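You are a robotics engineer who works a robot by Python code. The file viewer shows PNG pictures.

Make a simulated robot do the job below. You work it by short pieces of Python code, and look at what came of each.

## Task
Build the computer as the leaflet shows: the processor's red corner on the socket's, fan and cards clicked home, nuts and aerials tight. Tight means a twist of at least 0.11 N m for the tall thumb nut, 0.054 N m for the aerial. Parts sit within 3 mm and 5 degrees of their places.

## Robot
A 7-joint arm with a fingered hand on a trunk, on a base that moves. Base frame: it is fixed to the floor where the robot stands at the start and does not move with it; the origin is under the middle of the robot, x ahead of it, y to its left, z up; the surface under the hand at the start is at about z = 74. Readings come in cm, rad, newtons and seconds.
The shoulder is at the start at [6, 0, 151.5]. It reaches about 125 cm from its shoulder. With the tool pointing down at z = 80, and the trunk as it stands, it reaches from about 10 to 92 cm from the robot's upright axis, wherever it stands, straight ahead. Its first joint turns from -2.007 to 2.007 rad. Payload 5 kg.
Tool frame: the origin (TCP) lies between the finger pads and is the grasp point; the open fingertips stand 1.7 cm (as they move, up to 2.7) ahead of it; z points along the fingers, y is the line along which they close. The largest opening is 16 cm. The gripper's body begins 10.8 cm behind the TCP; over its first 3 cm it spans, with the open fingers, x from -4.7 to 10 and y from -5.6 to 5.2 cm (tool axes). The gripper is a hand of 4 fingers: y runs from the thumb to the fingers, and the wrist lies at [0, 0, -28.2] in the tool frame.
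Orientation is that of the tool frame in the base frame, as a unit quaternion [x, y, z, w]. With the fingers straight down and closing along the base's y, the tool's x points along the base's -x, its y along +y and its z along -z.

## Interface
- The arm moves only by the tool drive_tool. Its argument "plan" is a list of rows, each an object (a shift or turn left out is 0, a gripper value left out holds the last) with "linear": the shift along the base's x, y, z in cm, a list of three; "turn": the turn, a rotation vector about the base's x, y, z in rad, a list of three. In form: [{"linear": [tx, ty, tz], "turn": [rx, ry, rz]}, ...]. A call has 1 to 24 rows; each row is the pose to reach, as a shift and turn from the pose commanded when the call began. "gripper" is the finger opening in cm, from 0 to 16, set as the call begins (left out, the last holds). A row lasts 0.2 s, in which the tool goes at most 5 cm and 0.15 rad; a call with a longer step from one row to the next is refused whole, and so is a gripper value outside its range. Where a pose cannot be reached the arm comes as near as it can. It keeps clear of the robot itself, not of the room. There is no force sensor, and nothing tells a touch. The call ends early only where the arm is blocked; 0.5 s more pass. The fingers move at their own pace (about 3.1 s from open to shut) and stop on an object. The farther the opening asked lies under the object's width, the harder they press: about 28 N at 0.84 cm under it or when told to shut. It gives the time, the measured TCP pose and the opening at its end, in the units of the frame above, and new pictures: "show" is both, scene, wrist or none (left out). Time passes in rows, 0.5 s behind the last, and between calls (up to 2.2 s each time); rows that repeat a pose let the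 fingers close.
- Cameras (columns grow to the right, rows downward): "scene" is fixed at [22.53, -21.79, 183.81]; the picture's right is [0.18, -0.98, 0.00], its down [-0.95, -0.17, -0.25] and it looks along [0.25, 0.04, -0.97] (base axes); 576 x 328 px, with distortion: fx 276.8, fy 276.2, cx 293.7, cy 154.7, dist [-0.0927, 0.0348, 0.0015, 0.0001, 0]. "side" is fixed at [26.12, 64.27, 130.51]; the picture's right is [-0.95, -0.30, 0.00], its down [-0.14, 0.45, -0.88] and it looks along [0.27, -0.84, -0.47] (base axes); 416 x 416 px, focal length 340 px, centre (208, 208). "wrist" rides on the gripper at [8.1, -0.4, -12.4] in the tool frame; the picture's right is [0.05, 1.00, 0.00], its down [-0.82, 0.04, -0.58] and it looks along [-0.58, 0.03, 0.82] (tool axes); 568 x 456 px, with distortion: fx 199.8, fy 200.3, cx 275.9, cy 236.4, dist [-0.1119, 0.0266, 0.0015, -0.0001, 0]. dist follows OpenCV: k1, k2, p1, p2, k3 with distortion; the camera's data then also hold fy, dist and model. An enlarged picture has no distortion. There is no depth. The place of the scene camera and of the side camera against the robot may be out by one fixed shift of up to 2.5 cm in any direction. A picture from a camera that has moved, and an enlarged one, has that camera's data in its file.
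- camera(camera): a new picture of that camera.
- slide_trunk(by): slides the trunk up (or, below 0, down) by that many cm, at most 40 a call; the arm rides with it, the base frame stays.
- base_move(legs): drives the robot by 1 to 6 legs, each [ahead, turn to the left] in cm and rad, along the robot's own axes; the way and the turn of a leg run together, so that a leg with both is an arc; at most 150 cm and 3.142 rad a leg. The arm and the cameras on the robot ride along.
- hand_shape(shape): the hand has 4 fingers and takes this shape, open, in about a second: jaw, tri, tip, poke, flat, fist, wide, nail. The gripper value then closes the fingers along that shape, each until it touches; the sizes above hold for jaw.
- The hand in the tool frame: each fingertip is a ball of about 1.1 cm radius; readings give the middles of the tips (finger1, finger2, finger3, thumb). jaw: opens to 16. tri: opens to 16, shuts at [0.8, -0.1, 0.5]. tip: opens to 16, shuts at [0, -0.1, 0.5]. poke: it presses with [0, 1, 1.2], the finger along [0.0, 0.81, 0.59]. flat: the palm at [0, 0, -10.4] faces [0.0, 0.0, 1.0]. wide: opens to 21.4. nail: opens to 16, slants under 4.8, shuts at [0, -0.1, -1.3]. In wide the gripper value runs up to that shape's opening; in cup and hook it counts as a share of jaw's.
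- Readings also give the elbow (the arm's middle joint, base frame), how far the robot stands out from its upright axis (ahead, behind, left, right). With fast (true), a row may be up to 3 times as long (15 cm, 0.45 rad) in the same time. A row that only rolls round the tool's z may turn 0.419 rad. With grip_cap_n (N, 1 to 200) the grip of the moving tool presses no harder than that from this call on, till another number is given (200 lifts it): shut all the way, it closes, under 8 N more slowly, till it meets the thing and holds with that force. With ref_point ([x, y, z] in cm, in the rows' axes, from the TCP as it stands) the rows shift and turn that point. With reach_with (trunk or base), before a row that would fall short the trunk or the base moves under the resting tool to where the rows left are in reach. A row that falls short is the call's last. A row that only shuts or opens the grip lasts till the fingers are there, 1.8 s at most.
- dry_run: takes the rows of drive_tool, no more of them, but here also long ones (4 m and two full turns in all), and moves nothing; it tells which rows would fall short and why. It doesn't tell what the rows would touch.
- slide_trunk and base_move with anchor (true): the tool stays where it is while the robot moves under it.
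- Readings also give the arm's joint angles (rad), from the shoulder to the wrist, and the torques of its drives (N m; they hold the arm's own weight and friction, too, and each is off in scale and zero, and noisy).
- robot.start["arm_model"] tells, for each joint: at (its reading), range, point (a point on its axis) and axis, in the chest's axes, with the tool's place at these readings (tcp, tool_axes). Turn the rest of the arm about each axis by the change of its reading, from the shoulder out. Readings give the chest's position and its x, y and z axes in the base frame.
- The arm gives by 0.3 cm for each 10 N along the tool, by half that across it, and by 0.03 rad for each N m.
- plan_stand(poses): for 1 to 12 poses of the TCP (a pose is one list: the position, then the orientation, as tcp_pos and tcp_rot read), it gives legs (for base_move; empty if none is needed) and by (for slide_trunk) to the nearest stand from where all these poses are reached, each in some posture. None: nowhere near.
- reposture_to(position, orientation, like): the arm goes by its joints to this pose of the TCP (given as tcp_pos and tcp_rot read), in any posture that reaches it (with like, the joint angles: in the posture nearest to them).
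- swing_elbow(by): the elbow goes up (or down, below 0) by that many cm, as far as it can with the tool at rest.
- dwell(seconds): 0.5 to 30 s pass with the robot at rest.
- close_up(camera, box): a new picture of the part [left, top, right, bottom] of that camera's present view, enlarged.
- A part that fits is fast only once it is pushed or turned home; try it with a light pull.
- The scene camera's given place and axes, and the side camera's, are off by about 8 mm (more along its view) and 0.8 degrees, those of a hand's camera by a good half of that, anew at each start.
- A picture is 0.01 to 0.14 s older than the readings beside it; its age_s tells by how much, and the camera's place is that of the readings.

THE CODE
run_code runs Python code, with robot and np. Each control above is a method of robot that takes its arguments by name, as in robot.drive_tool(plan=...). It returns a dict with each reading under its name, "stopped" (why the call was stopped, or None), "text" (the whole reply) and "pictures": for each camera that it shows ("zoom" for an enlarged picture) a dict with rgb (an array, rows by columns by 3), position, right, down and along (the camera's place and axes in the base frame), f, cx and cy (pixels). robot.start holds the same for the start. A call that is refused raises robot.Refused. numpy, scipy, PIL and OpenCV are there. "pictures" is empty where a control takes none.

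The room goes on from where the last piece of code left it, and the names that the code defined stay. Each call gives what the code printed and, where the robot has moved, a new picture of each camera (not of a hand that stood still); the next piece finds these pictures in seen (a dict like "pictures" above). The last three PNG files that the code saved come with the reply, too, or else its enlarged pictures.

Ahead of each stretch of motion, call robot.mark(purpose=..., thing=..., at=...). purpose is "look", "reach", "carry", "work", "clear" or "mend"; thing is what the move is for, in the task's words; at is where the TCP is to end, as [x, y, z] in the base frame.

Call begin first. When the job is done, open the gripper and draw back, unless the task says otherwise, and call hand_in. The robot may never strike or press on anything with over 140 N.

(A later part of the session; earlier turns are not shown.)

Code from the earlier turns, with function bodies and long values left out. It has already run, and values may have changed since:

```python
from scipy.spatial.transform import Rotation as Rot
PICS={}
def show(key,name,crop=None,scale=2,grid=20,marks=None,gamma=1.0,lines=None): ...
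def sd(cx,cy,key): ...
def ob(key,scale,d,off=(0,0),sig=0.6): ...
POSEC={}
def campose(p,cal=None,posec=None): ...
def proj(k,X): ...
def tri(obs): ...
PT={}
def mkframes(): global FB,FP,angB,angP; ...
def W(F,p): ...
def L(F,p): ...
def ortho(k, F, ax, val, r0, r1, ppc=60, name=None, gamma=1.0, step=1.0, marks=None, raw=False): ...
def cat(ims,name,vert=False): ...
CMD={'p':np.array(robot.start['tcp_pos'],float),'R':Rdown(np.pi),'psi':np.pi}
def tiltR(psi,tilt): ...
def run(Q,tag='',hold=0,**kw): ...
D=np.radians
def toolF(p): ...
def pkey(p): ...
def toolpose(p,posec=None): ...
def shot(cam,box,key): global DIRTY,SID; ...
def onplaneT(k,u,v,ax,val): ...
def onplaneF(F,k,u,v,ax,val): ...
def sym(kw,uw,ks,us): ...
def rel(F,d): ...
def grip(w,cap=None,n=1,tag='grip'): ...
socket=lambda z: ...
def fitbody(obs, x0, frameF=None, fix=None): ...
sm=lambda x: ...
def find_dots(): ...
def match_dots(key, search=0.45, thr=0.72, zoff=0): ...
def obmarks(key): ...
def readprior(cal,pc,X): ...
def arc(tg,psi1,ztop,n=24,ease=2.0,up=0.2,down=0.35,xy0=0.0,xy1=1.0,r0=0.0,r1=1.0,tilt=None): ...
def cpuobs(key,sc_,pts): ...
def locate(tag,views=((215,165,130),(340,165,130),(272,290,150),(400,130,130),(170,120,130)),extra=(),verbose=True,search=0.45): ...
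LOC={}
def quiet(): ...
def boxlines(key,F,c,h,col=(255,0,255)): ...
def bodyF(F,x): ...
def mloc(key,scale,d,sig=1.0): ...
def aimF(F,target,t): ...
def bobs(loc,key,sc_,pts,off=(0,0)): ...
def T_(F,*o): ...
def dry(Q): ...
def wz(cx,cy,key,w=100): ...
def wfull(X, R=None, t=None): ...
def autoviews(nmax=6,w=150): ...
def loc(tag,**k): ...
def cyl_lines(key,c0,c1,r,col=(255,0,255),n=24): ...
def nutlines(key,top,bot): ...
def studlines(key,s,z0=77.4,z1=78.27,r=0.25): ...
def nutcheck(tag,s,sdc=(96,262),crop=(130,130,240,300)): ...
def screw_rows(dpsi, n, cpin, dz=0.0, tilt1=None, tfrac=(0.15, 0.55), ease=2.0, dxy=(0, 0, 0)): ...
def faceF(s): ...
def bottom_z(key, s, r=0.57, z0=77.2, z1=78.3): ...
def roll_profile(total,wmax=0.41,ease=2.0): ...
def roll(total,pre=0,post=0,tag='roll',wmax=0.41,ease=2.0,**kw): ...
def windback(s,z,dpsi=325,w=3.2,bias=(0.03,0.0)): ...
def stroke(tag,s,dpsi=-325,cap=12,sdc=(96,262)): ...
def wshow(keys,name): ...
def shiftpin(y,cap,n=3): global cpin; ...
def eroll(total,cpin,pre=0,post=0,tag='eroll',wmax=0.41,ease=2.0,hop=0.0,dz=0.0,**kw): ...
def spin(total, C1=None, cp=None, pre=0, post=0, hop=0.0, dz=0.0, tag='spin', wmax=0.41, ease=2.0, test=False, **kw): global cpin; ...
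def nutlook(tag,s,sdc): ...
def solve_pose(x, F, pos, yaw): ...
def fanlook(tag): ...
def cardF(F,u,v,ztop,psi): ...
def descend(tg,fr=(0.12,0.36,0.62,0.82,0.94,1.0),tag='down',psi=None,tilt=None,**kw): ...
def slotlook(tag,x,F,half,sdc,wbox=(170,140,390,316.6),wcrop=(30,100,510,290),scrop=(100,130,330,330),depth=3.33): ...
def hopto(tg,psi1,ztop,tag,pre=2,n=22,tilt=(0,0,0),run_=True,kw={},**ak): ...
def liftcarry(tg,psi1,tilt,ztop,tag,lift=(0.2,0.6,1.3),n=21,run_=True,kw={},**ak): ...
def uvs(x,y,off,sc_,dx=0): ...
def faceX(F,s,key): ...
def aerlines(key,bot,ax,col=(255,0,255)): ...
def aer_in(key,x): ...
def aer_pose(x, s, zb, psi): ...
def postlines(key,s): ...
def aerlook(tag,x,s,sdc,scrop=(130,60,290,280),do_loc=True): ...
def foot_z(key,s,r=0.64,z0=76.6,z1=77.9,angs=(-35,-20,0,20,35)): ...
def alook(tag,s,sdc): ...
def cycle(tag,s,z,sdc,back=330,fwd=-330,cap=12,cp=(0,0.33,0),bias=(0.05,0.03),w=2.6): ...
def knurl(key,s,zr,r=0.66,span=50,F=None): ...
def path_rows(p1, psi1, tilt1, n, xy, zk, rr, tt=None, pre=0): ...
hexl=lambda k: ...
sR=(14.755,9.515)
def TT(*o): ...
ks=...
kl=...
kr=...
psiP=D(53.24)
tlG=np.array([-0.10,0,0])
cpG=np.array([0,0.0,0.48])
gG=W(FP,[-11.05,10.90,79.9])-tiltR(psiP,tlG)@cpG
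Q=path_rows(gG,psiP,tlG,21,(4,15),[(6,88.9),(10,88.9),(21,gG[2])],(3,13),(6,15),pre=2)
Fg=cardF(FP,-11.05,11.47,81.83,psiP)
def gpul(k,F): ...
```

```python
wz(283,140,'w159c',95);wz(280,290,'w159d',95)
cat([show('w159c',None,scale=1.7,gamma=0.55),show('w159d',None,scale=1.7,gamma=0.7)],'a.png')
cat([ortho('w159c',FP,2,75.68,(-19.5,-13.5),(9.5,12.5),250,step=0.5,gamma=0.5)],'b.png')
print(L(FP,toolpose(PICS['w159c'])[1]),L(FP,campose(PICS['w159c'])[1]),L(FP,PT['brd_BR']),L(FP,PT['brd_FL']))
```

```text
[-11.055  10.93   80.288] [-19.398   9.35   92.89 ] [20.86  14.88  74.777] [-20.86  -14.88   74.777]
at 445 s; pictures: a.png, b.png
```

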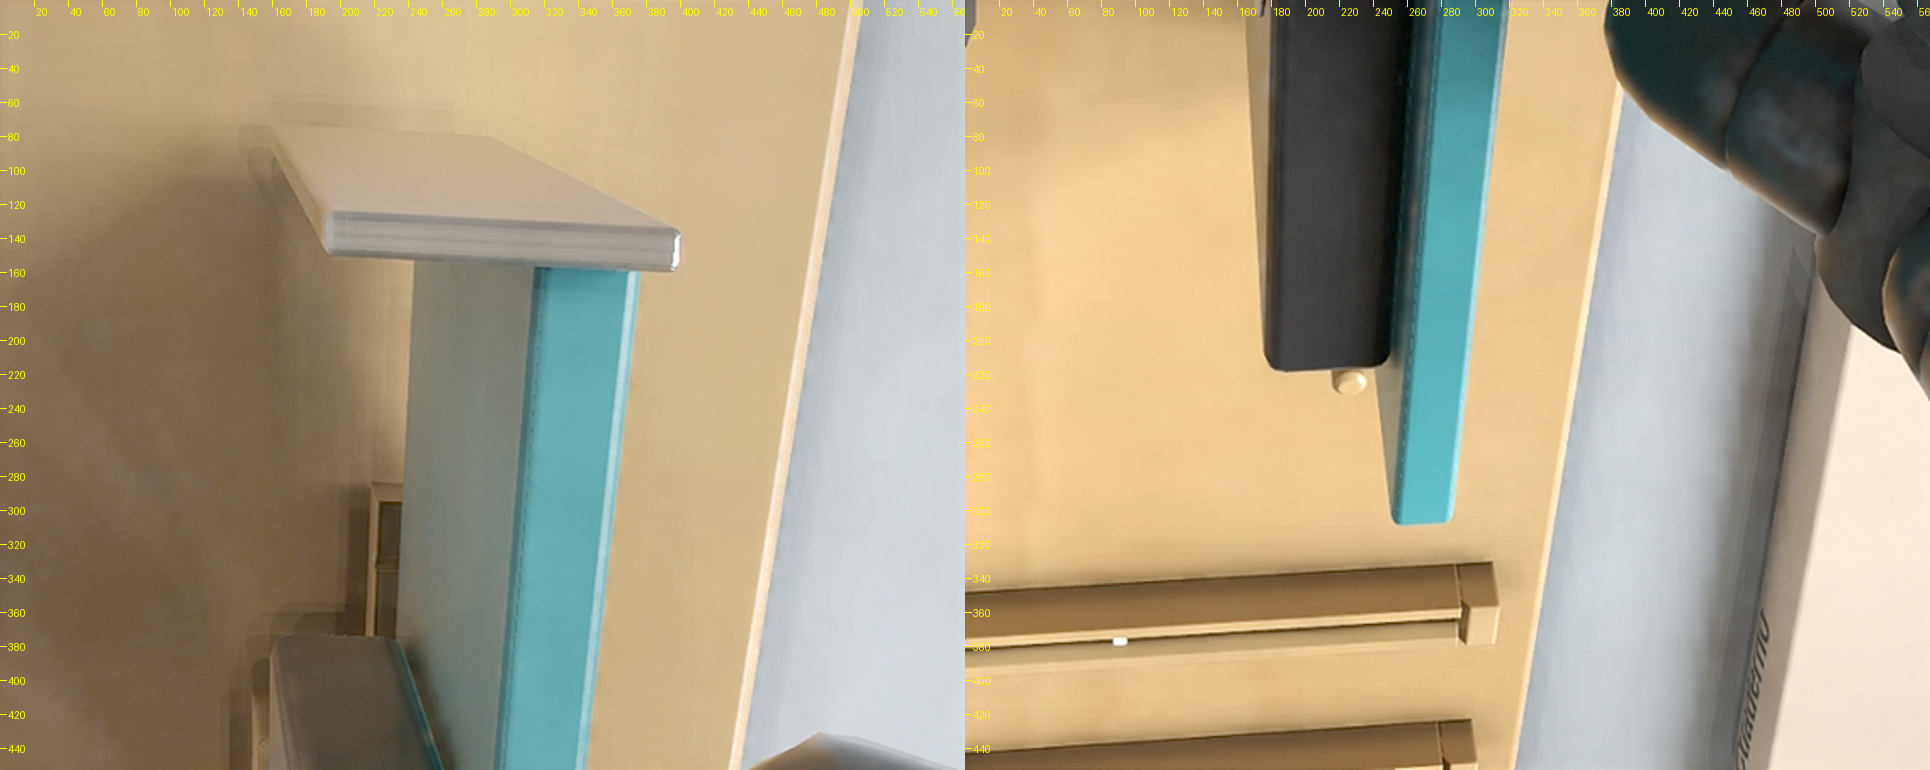

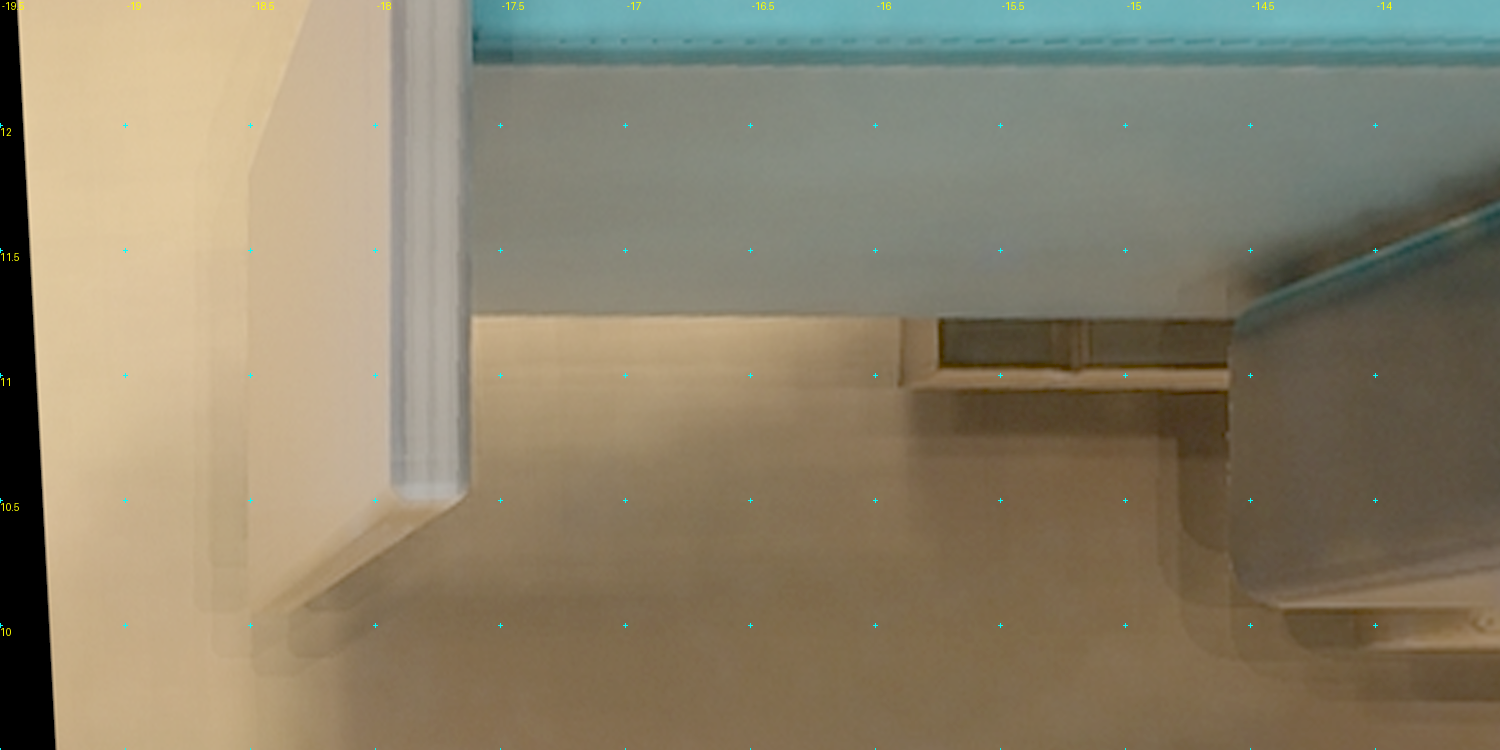

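```python
wz(312,92,'w159e',95);wz(245,325,'w159f',95);wz(85,258,'w159g',95);wz(235,47.5,'w159h',118)
PT['brd_BL']=W(FP,[-20.86,14.88,74.777])
mk_=lambda k:[(*proj(k,PT[n]),n) for n in PT if not n.startswith('s0') and not n.startswith('s1') and 0<proj(k,PT[n])[0]<568 and 0<proj(k,PT[n])[1]<456 and ((PT[n]-campose(PICS[k])[1])@campose(PICS[k])[0])[2]>0]
cat([cat([show(k,None,scale=1.6,gamma=0.7,marks=mk_(k)) for k in kk],None) for kk in (['w159e','w159f'],['w159g','w159h'])],'a.png',vert=True)
```

```text
at 445 s; pictures: a.png
```

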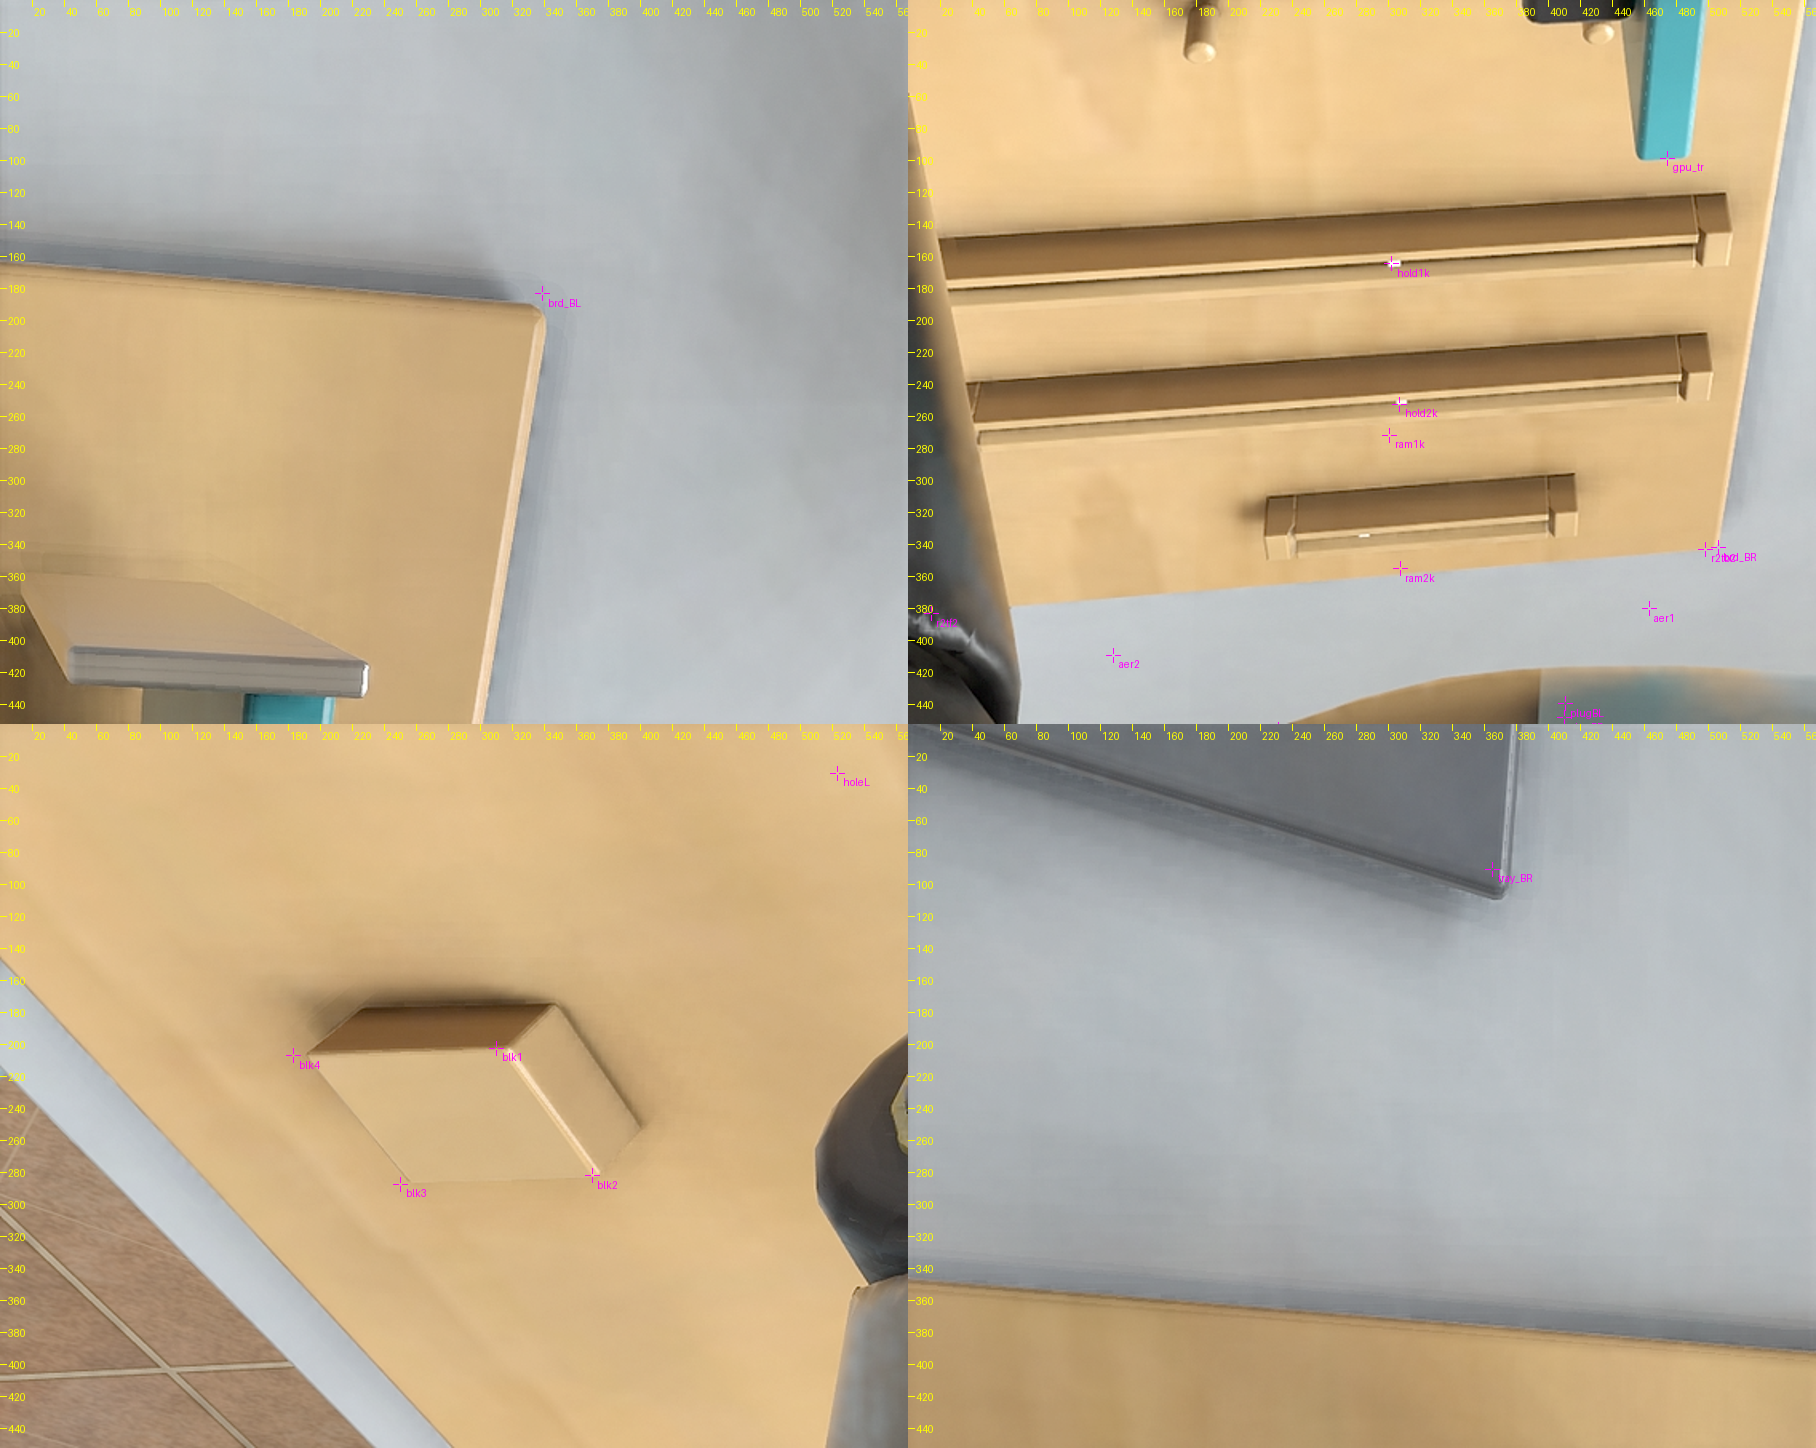

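```python
ob('w159e',1.6,{'brd_BL':(546,305)},sig=2.0)
ob('w159f',1.6,{'hold1k':(1394-908,263),'hold2k':(1401-908,403),'brd_BR':(1718-908,548)},sig=0.7)
ob('w159h',1.6,{'tray_BR':(1503-908,892-724)},sig=2.5)
R,t=mloc('w159g',1.6,{'blk1':(508,1047-724),'blk2':(598,1176-724),'blk3':(409,1184-724),'blk4':(305,1054-724)},sig=1.5)
cat([ortho('w159c',FP,2,75.63,(-19.5,-13.5),(9.5,12.5),250,step=0.5,gamma=0.5),ortho('w144d',FP,2,75.63,(-8.5,-2.5),(10.5,12.5),250,step=0.5,gamma=0.7)],'b.png',vert=True)
print('pcb top right',TT(('w144d',412,189,1.6),('w159d',1423-965,523,1.7)))
print('pcb top right front',TT(('w144d',425,189,1.6),('w159d',1393-965,524,1.7)))
print('shroud top right front',TT(('w144d',479,228,1.6),('w159d',1265-965,372,1.7)))
print('bracket top back inner',TT(('w144d',384,697,1.6),('w159c',678,271,1.7),('sd159a',(1270-1224)/2.1+80,277/2.1+60,1)))
print('bracket top front inner',TT(('w144d',456,693,1.6),('w159c',326,254,1.7)))
```

```text
mloc res [-0.1  0.5 -0.2  0.1  0.1  0.5 -0.  -0.3 -0.4 -1.5 -0.5  0.3  1.2 -0.7  0.4 -0.4 -0.3  0.4] corr [-0.008  0.092  0.083  0.001 -0.001  0.002] 
 P: [-11.125  10.868  80.37 ] true-cmd [-0.075  0.016 -0.007] rot [3.3 1.5 1.6]
pcb top right (array([-3.57, 11.43, 81.85]), [array([-0.4,  0.1]), array([-0.8,  0.1])])
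pcb top right front (array([-3.58, 11.17, 81.85]), [array([ 0.4, -0.1]), array([ 0.7, -0.1])])
shroud top right front (array([-5.07, 10.  , 81.21]), [array([ 0.9, -0.1]), array([ 1.8, -0.3])])
bracket top back inner (array([-18.51,  11.76,  82.64]), [array([-0.2, -1.3]), array([  3.1, -14.1]), array([ 1.5, -1.1])])
bracket top front inner (array([-18.42,   9.98,  82.8 ]), [array([ 0.5, -0.1]), array([ 2.6, -0.3])])
at 445 s; pictures: b.png
```

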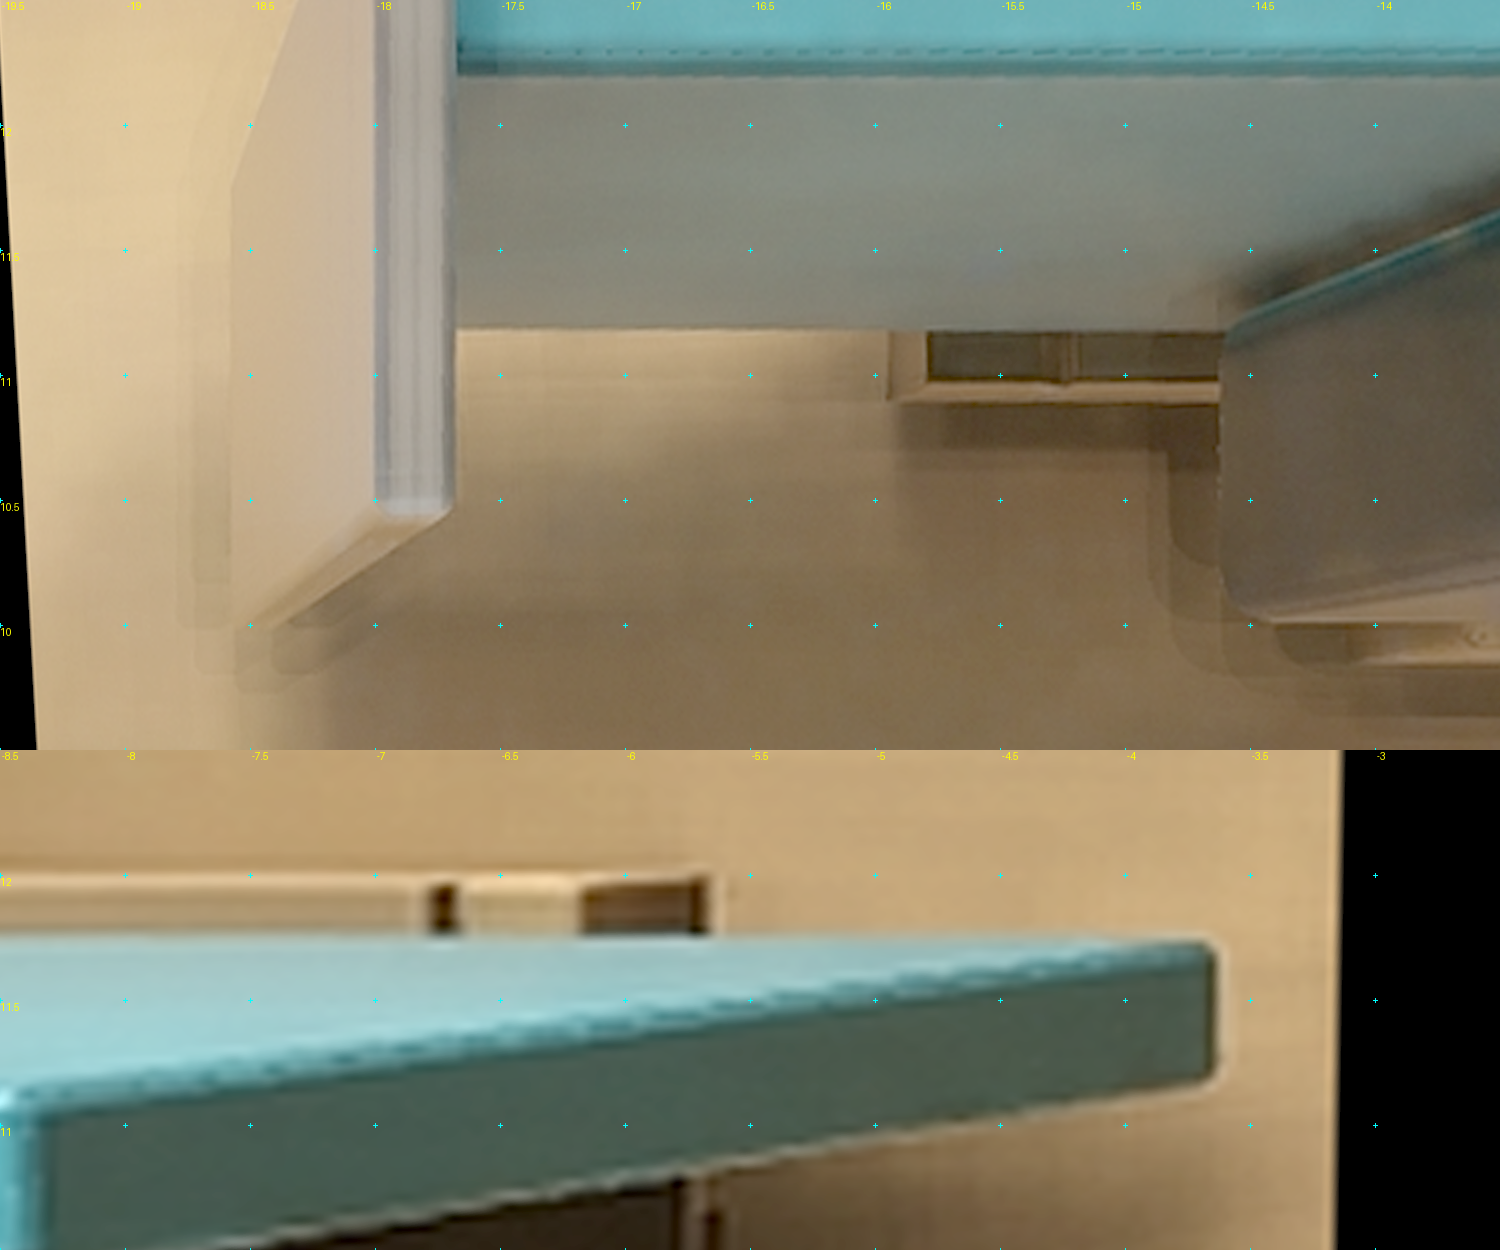

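```python
def rot90(im): return im.rotate(90,expand=True)
ks=[k for k in PICS if PICS[k]['cam']=='wrist' and PICS[k]['stop'] in LOC and PICS[k]['stop']<60 and all(all(5<x<lim for x,lim in zip(proj(k,W(FB,[5.5,v,76.8])),(563,451))) for v in(-9.8,3.8))];print(ks)
ims=[rot90(ortho('w144c',FP,2,75.63,(7.2,8.8),(0.5,15),110,step=0.5)),rot90(ortho('w159f',FP,2,75.63,(7.2,8.8),(0.5,15),110,step=0.5))]
ims+=[rot90(ortho(k,FB,2,76.8,(4.7,6.3),(-10.25,4.25),110,step=0.5)) for k in ks[:3]]
cat(ims,'a.png',vert=True)
kk=[k for k in PICS if all(all(5<x<lim for x,lim in zip(proj(k,W(FP,[u,11.0,75.6])),PICS[k]['rgb'].shape[1::-1])) for u in(-16,-6)) and ((W(FP,[-11,11,75])-campose(PICS[k])[1])@campose(PICS[k])[0])[2]>0];print(kk)
```

```text
['w11_2', 'w12_2', 'w13_2', 'w17_2', 'w17a', 'w18_2', 'w19_2', 'w19a', 'w22w', 'w27_3', 'w28_0', 'w39_0', 'w81_3', 'w91h']
['sc0c', 'sd0d', 't1', 't2', 'w3w', 'sd91f', 'sc91f', 'w91h', 'sc91g', 'w92a', 'sd92a', 'w92d', 'sd93a', 'sc93a', 'sd94a', 'w95a', 'sd95a', 'sc143b', 'sd143b', 'w144d', 'w153b', 'w154b', 'w158b', 'sd159a']
at 445 s; pictures: a.png
```

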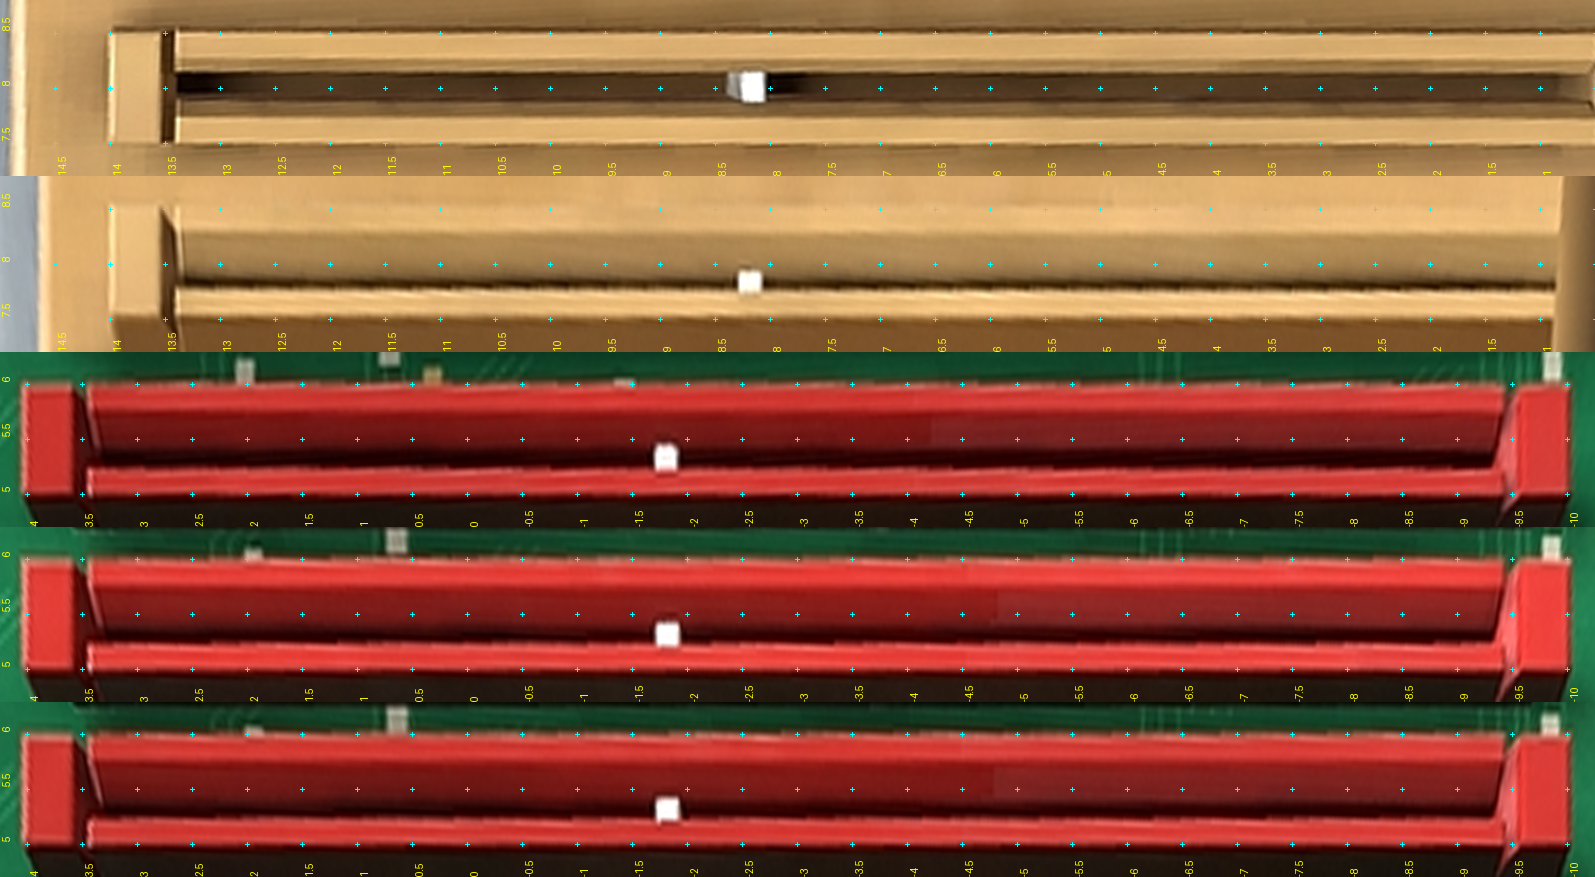

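```python
for k in ['w91h','w92a','w92d','w144d','w155g1','w155g2','w159c']: print(k,np.round(L(FP,campose(PICS[k])[1]),1),PICS[k]['stop'] in POSEC)
cat([ortho(k,FP,2,75.63,(-19.5,-2.5),(9.5,12.8),100,step=1,gamma=0.55) for k in ['w91h','w92d','w155g1','sc91g']],'a.png',vert=True)
cat([ortho(k,FP,1,11.2,(-19.5,-2.5),(74.5,83),100,step=1,gamma=0.55) for k in ['sd91f','sd143b']],'b.png',vert=True)
```

```text
w91h [-49.6  -3.3  94.2] True
w92a [-5.8 -2.3 92.9] False
w92d [-5.8 -2.3 92.9] False
w144d [10.2 13.4 99.7] True
w155g1 [-23.8  -0.8  94.1] True
w155g2 [-23.8  -0.8  94.1] True
w159c [-19.4   9.3  93. ] True
at 445 s; pictures: a.png, b.png
```

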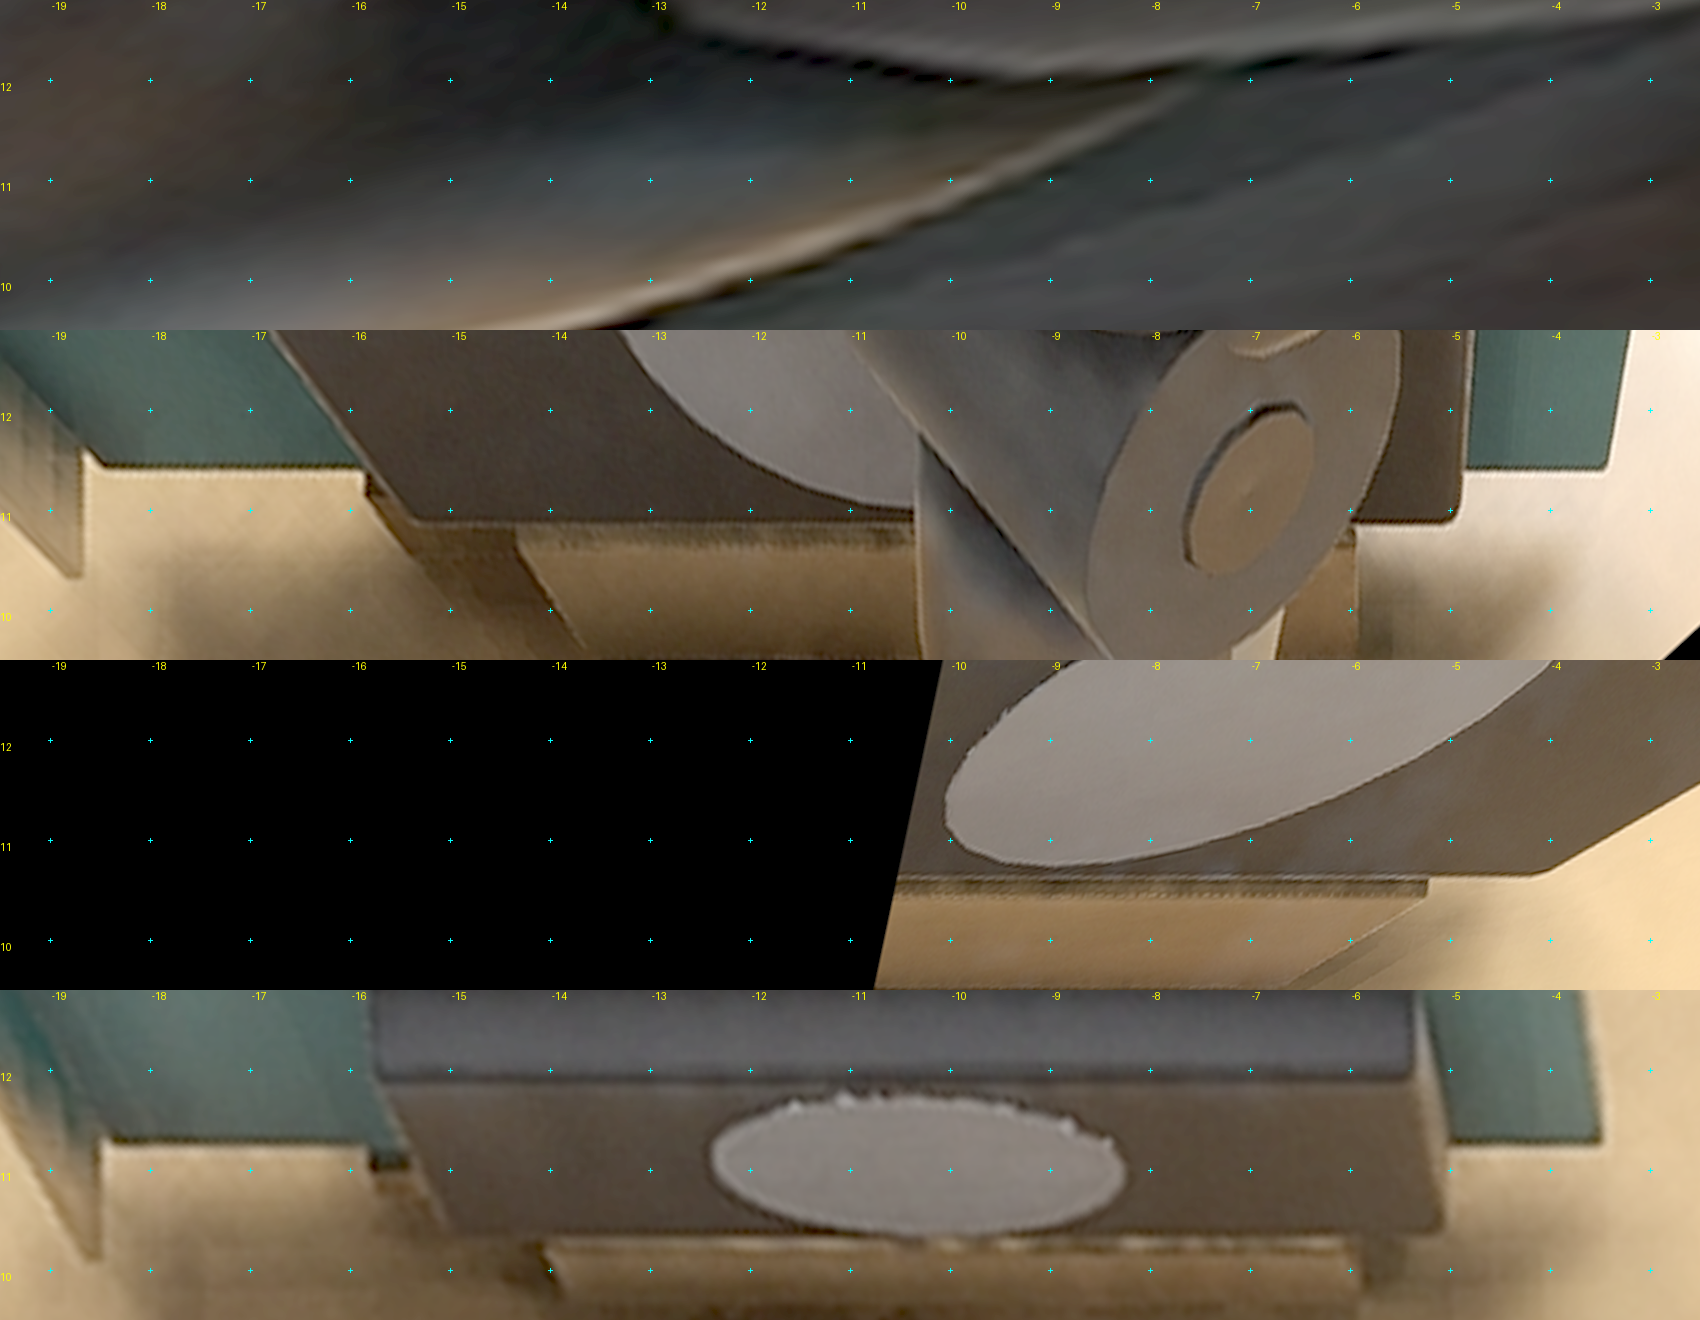

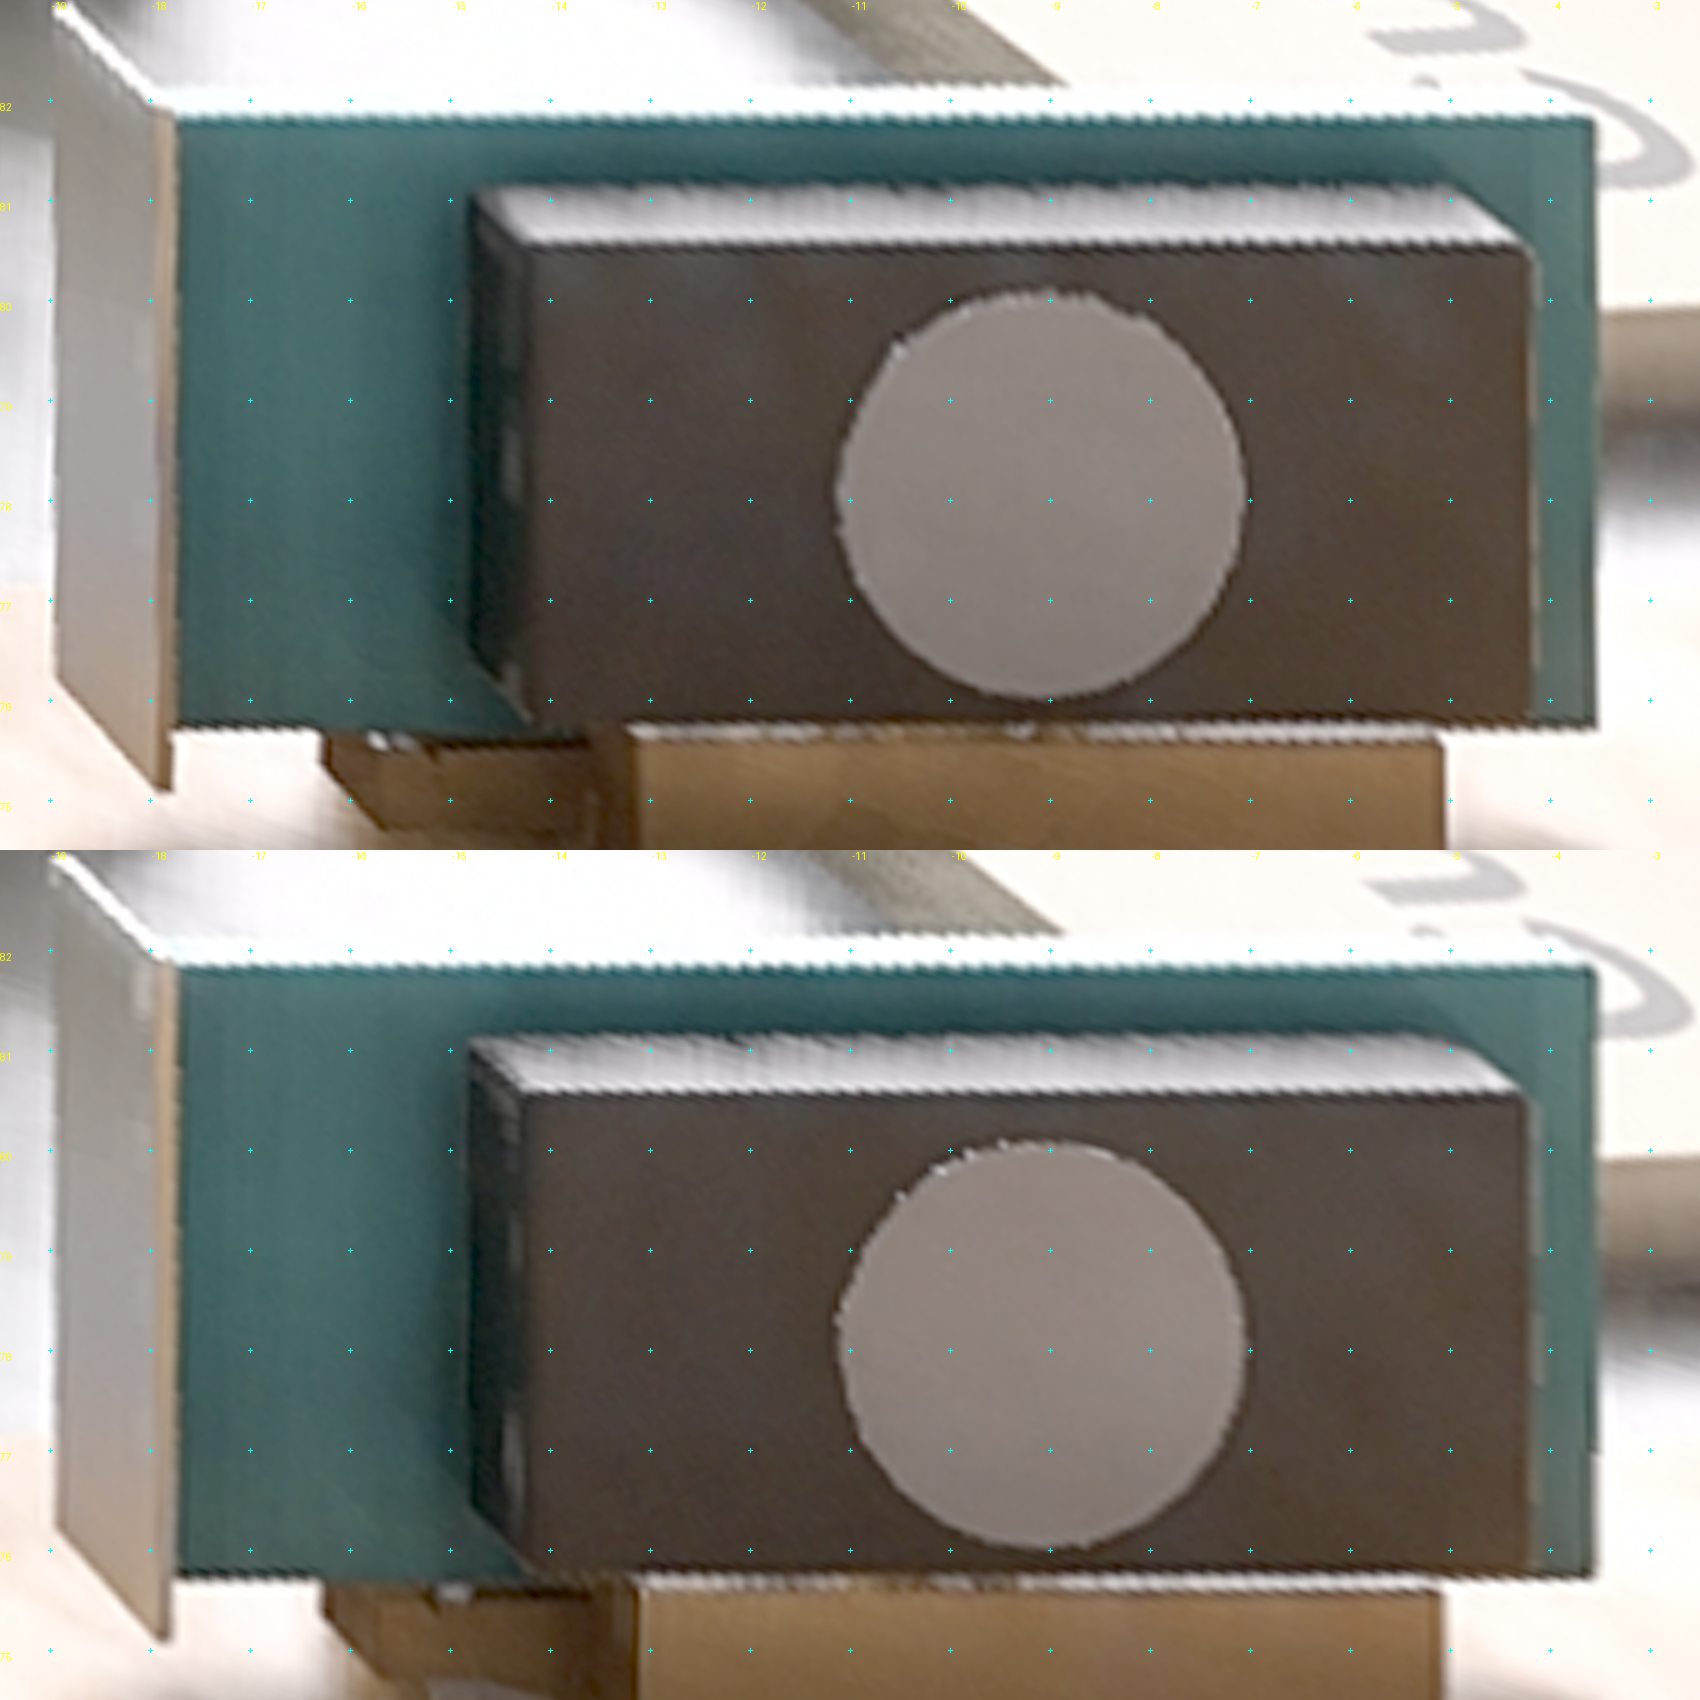

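```python
Fg=cardF(FP,-10.90,11.45,81.83,psiP)
def feat(k,u,v,s,z): return L(Fg,W(FP,onplaneF(FP,k,u/s,v/s,2,z)))
gl={'bOF':feat('w159c',326,212,1.7,82.47),'bOB':feat('w159c',682,231,1.7,82.47),'bIF':feat('w159c',326,254,1.7,82.47),'bIB':feat('w159c',678,271,1.7,82.47),
    'bbF':feat('w159c',268,124,1.7,75.72),'bbB':feat('w159c',490,136,1.7,75.72),
    'pRF':feat('w159d',1393-965,524,1.7,81.83),'pRB':feat('w159d',1452-965,522,1.7,81.83),'sRF':feat('w159d',1265-965,372,1.7,81.22),
    'sLF':L(Fg,W(FP,onplaneF(FP,'w159b',(868-612)/1.7+100,82/1.7,2,81.22)))}
for n in gl: print(n,np.round(gl[n],3))
Rt,tt=toolpose(PICS['w159c']);xg=np.r_[(Fg[0]-tt)@Rt,Rot.from_matrix(Rt.T@Fg[1]).as_rotvec()];print(xg)
p1=CMD['p']+FP[1]@np.array([0.12,0.03,0])
run(np.array([np.r_[p1,CMD['psi'],CMD['tilt']]]),'grip gpu',hold=6,gripper=0,grip_cap_n=12)
def gpul(k,F): return boxlines(k,F,[0,0,3.055],[7.49,0.27,3.055],(0,255,255))+boxlines(k,F,[-0.95,-0.85,2.95],[4.93,0.58,2.34],(255,0,255))+boxlines(k,F,[7.59,-0.55,2.735],[0.1,0.88,3.375],(255,255,0))+boxlines(k,F,[0,0,6.42],[4.25,0.1,0.31],(255,0,0))
def gshots(tag,sdc):
    wz(283,140,f'w{tag}c',95);wz(280,290,f'w{tag}d',95);shot('wrist',[185,170,365,314.5],f'w{tag}b');sd(*sdc,f'sd{tag}a')
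def gshow(tag,x,scrop=(80,60,380,416),extra=lambda k:[]):
    F=bodyF(toolF(f'w{tag}c'),x);m=lambda k:[(*proj(k,W(F,gl[n])),n) for n in gl]
    cat([show(f'w{tag}c',None,crop=(110,40,440,456),scale=1.9,gamma=0.6,marks=m(f'w{tag}c'),lines=extra(f'w{tag}c')),show(f'w{tag}b',None,crop=(180,20,380,436),scale=1.9,gamma=0.6,marks=m(f'w{tag}b')),show(f'sd{tag}a',None,crop=scrop,scale=790/(scrop[3]-scrop[1]),gamma=0.6,lines=gpul(f'sd{tag}a',F)+extra(f'sd{tag}a'))],'a.png')
    return F
gshots('160',(197,203));F=gshow('160',xg)
```

```text
bOF [ 7.664 -1.473 -0.64 ]
bOB [ 7.662  0.333 -0.64 ]
bIF [ 7.483 -1.468 -0.64 ]
bIB [ 7.485  0.337 -0.64 ]
bbF [ 7.676 -1.495  6.11 ]
bbB [7.681 0.283 6.11 ]
pRF [-7.347 -0.288  0.   ]
pRB [-7.368  0.274  0.   ]
sRF [-5.822 -1.483  0.61 ]
sLF [ 4.044 -1.45   0.61 ]
[-0.224  0.729 -1.392  0.103 -0.002  0.001]
t 447.3 stop None tcp [60.31, -31.83, 80.39] err [ 0.245 -0.025  0.012] rot err [-0.002 -0.002  0.002] psi 53.2 gap 1.49
  tips [[3.02, 1.57, 0.56], [0.01, 1.59, 0.74], [-3.04, 1.69, 0.63], [0.02, -2.18, 0.34]] 
  q [-0.031, 1.653, -0.681, 1.569, -1.297, -0.634, 2.028] tau [-0.3, -43.37, -5.62, 2.92, 0.13, 0.2, -0.08] chest [0.01, -0.01, 151.76]
at 447 s; pictures: scene, wrist, side, a.png
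```

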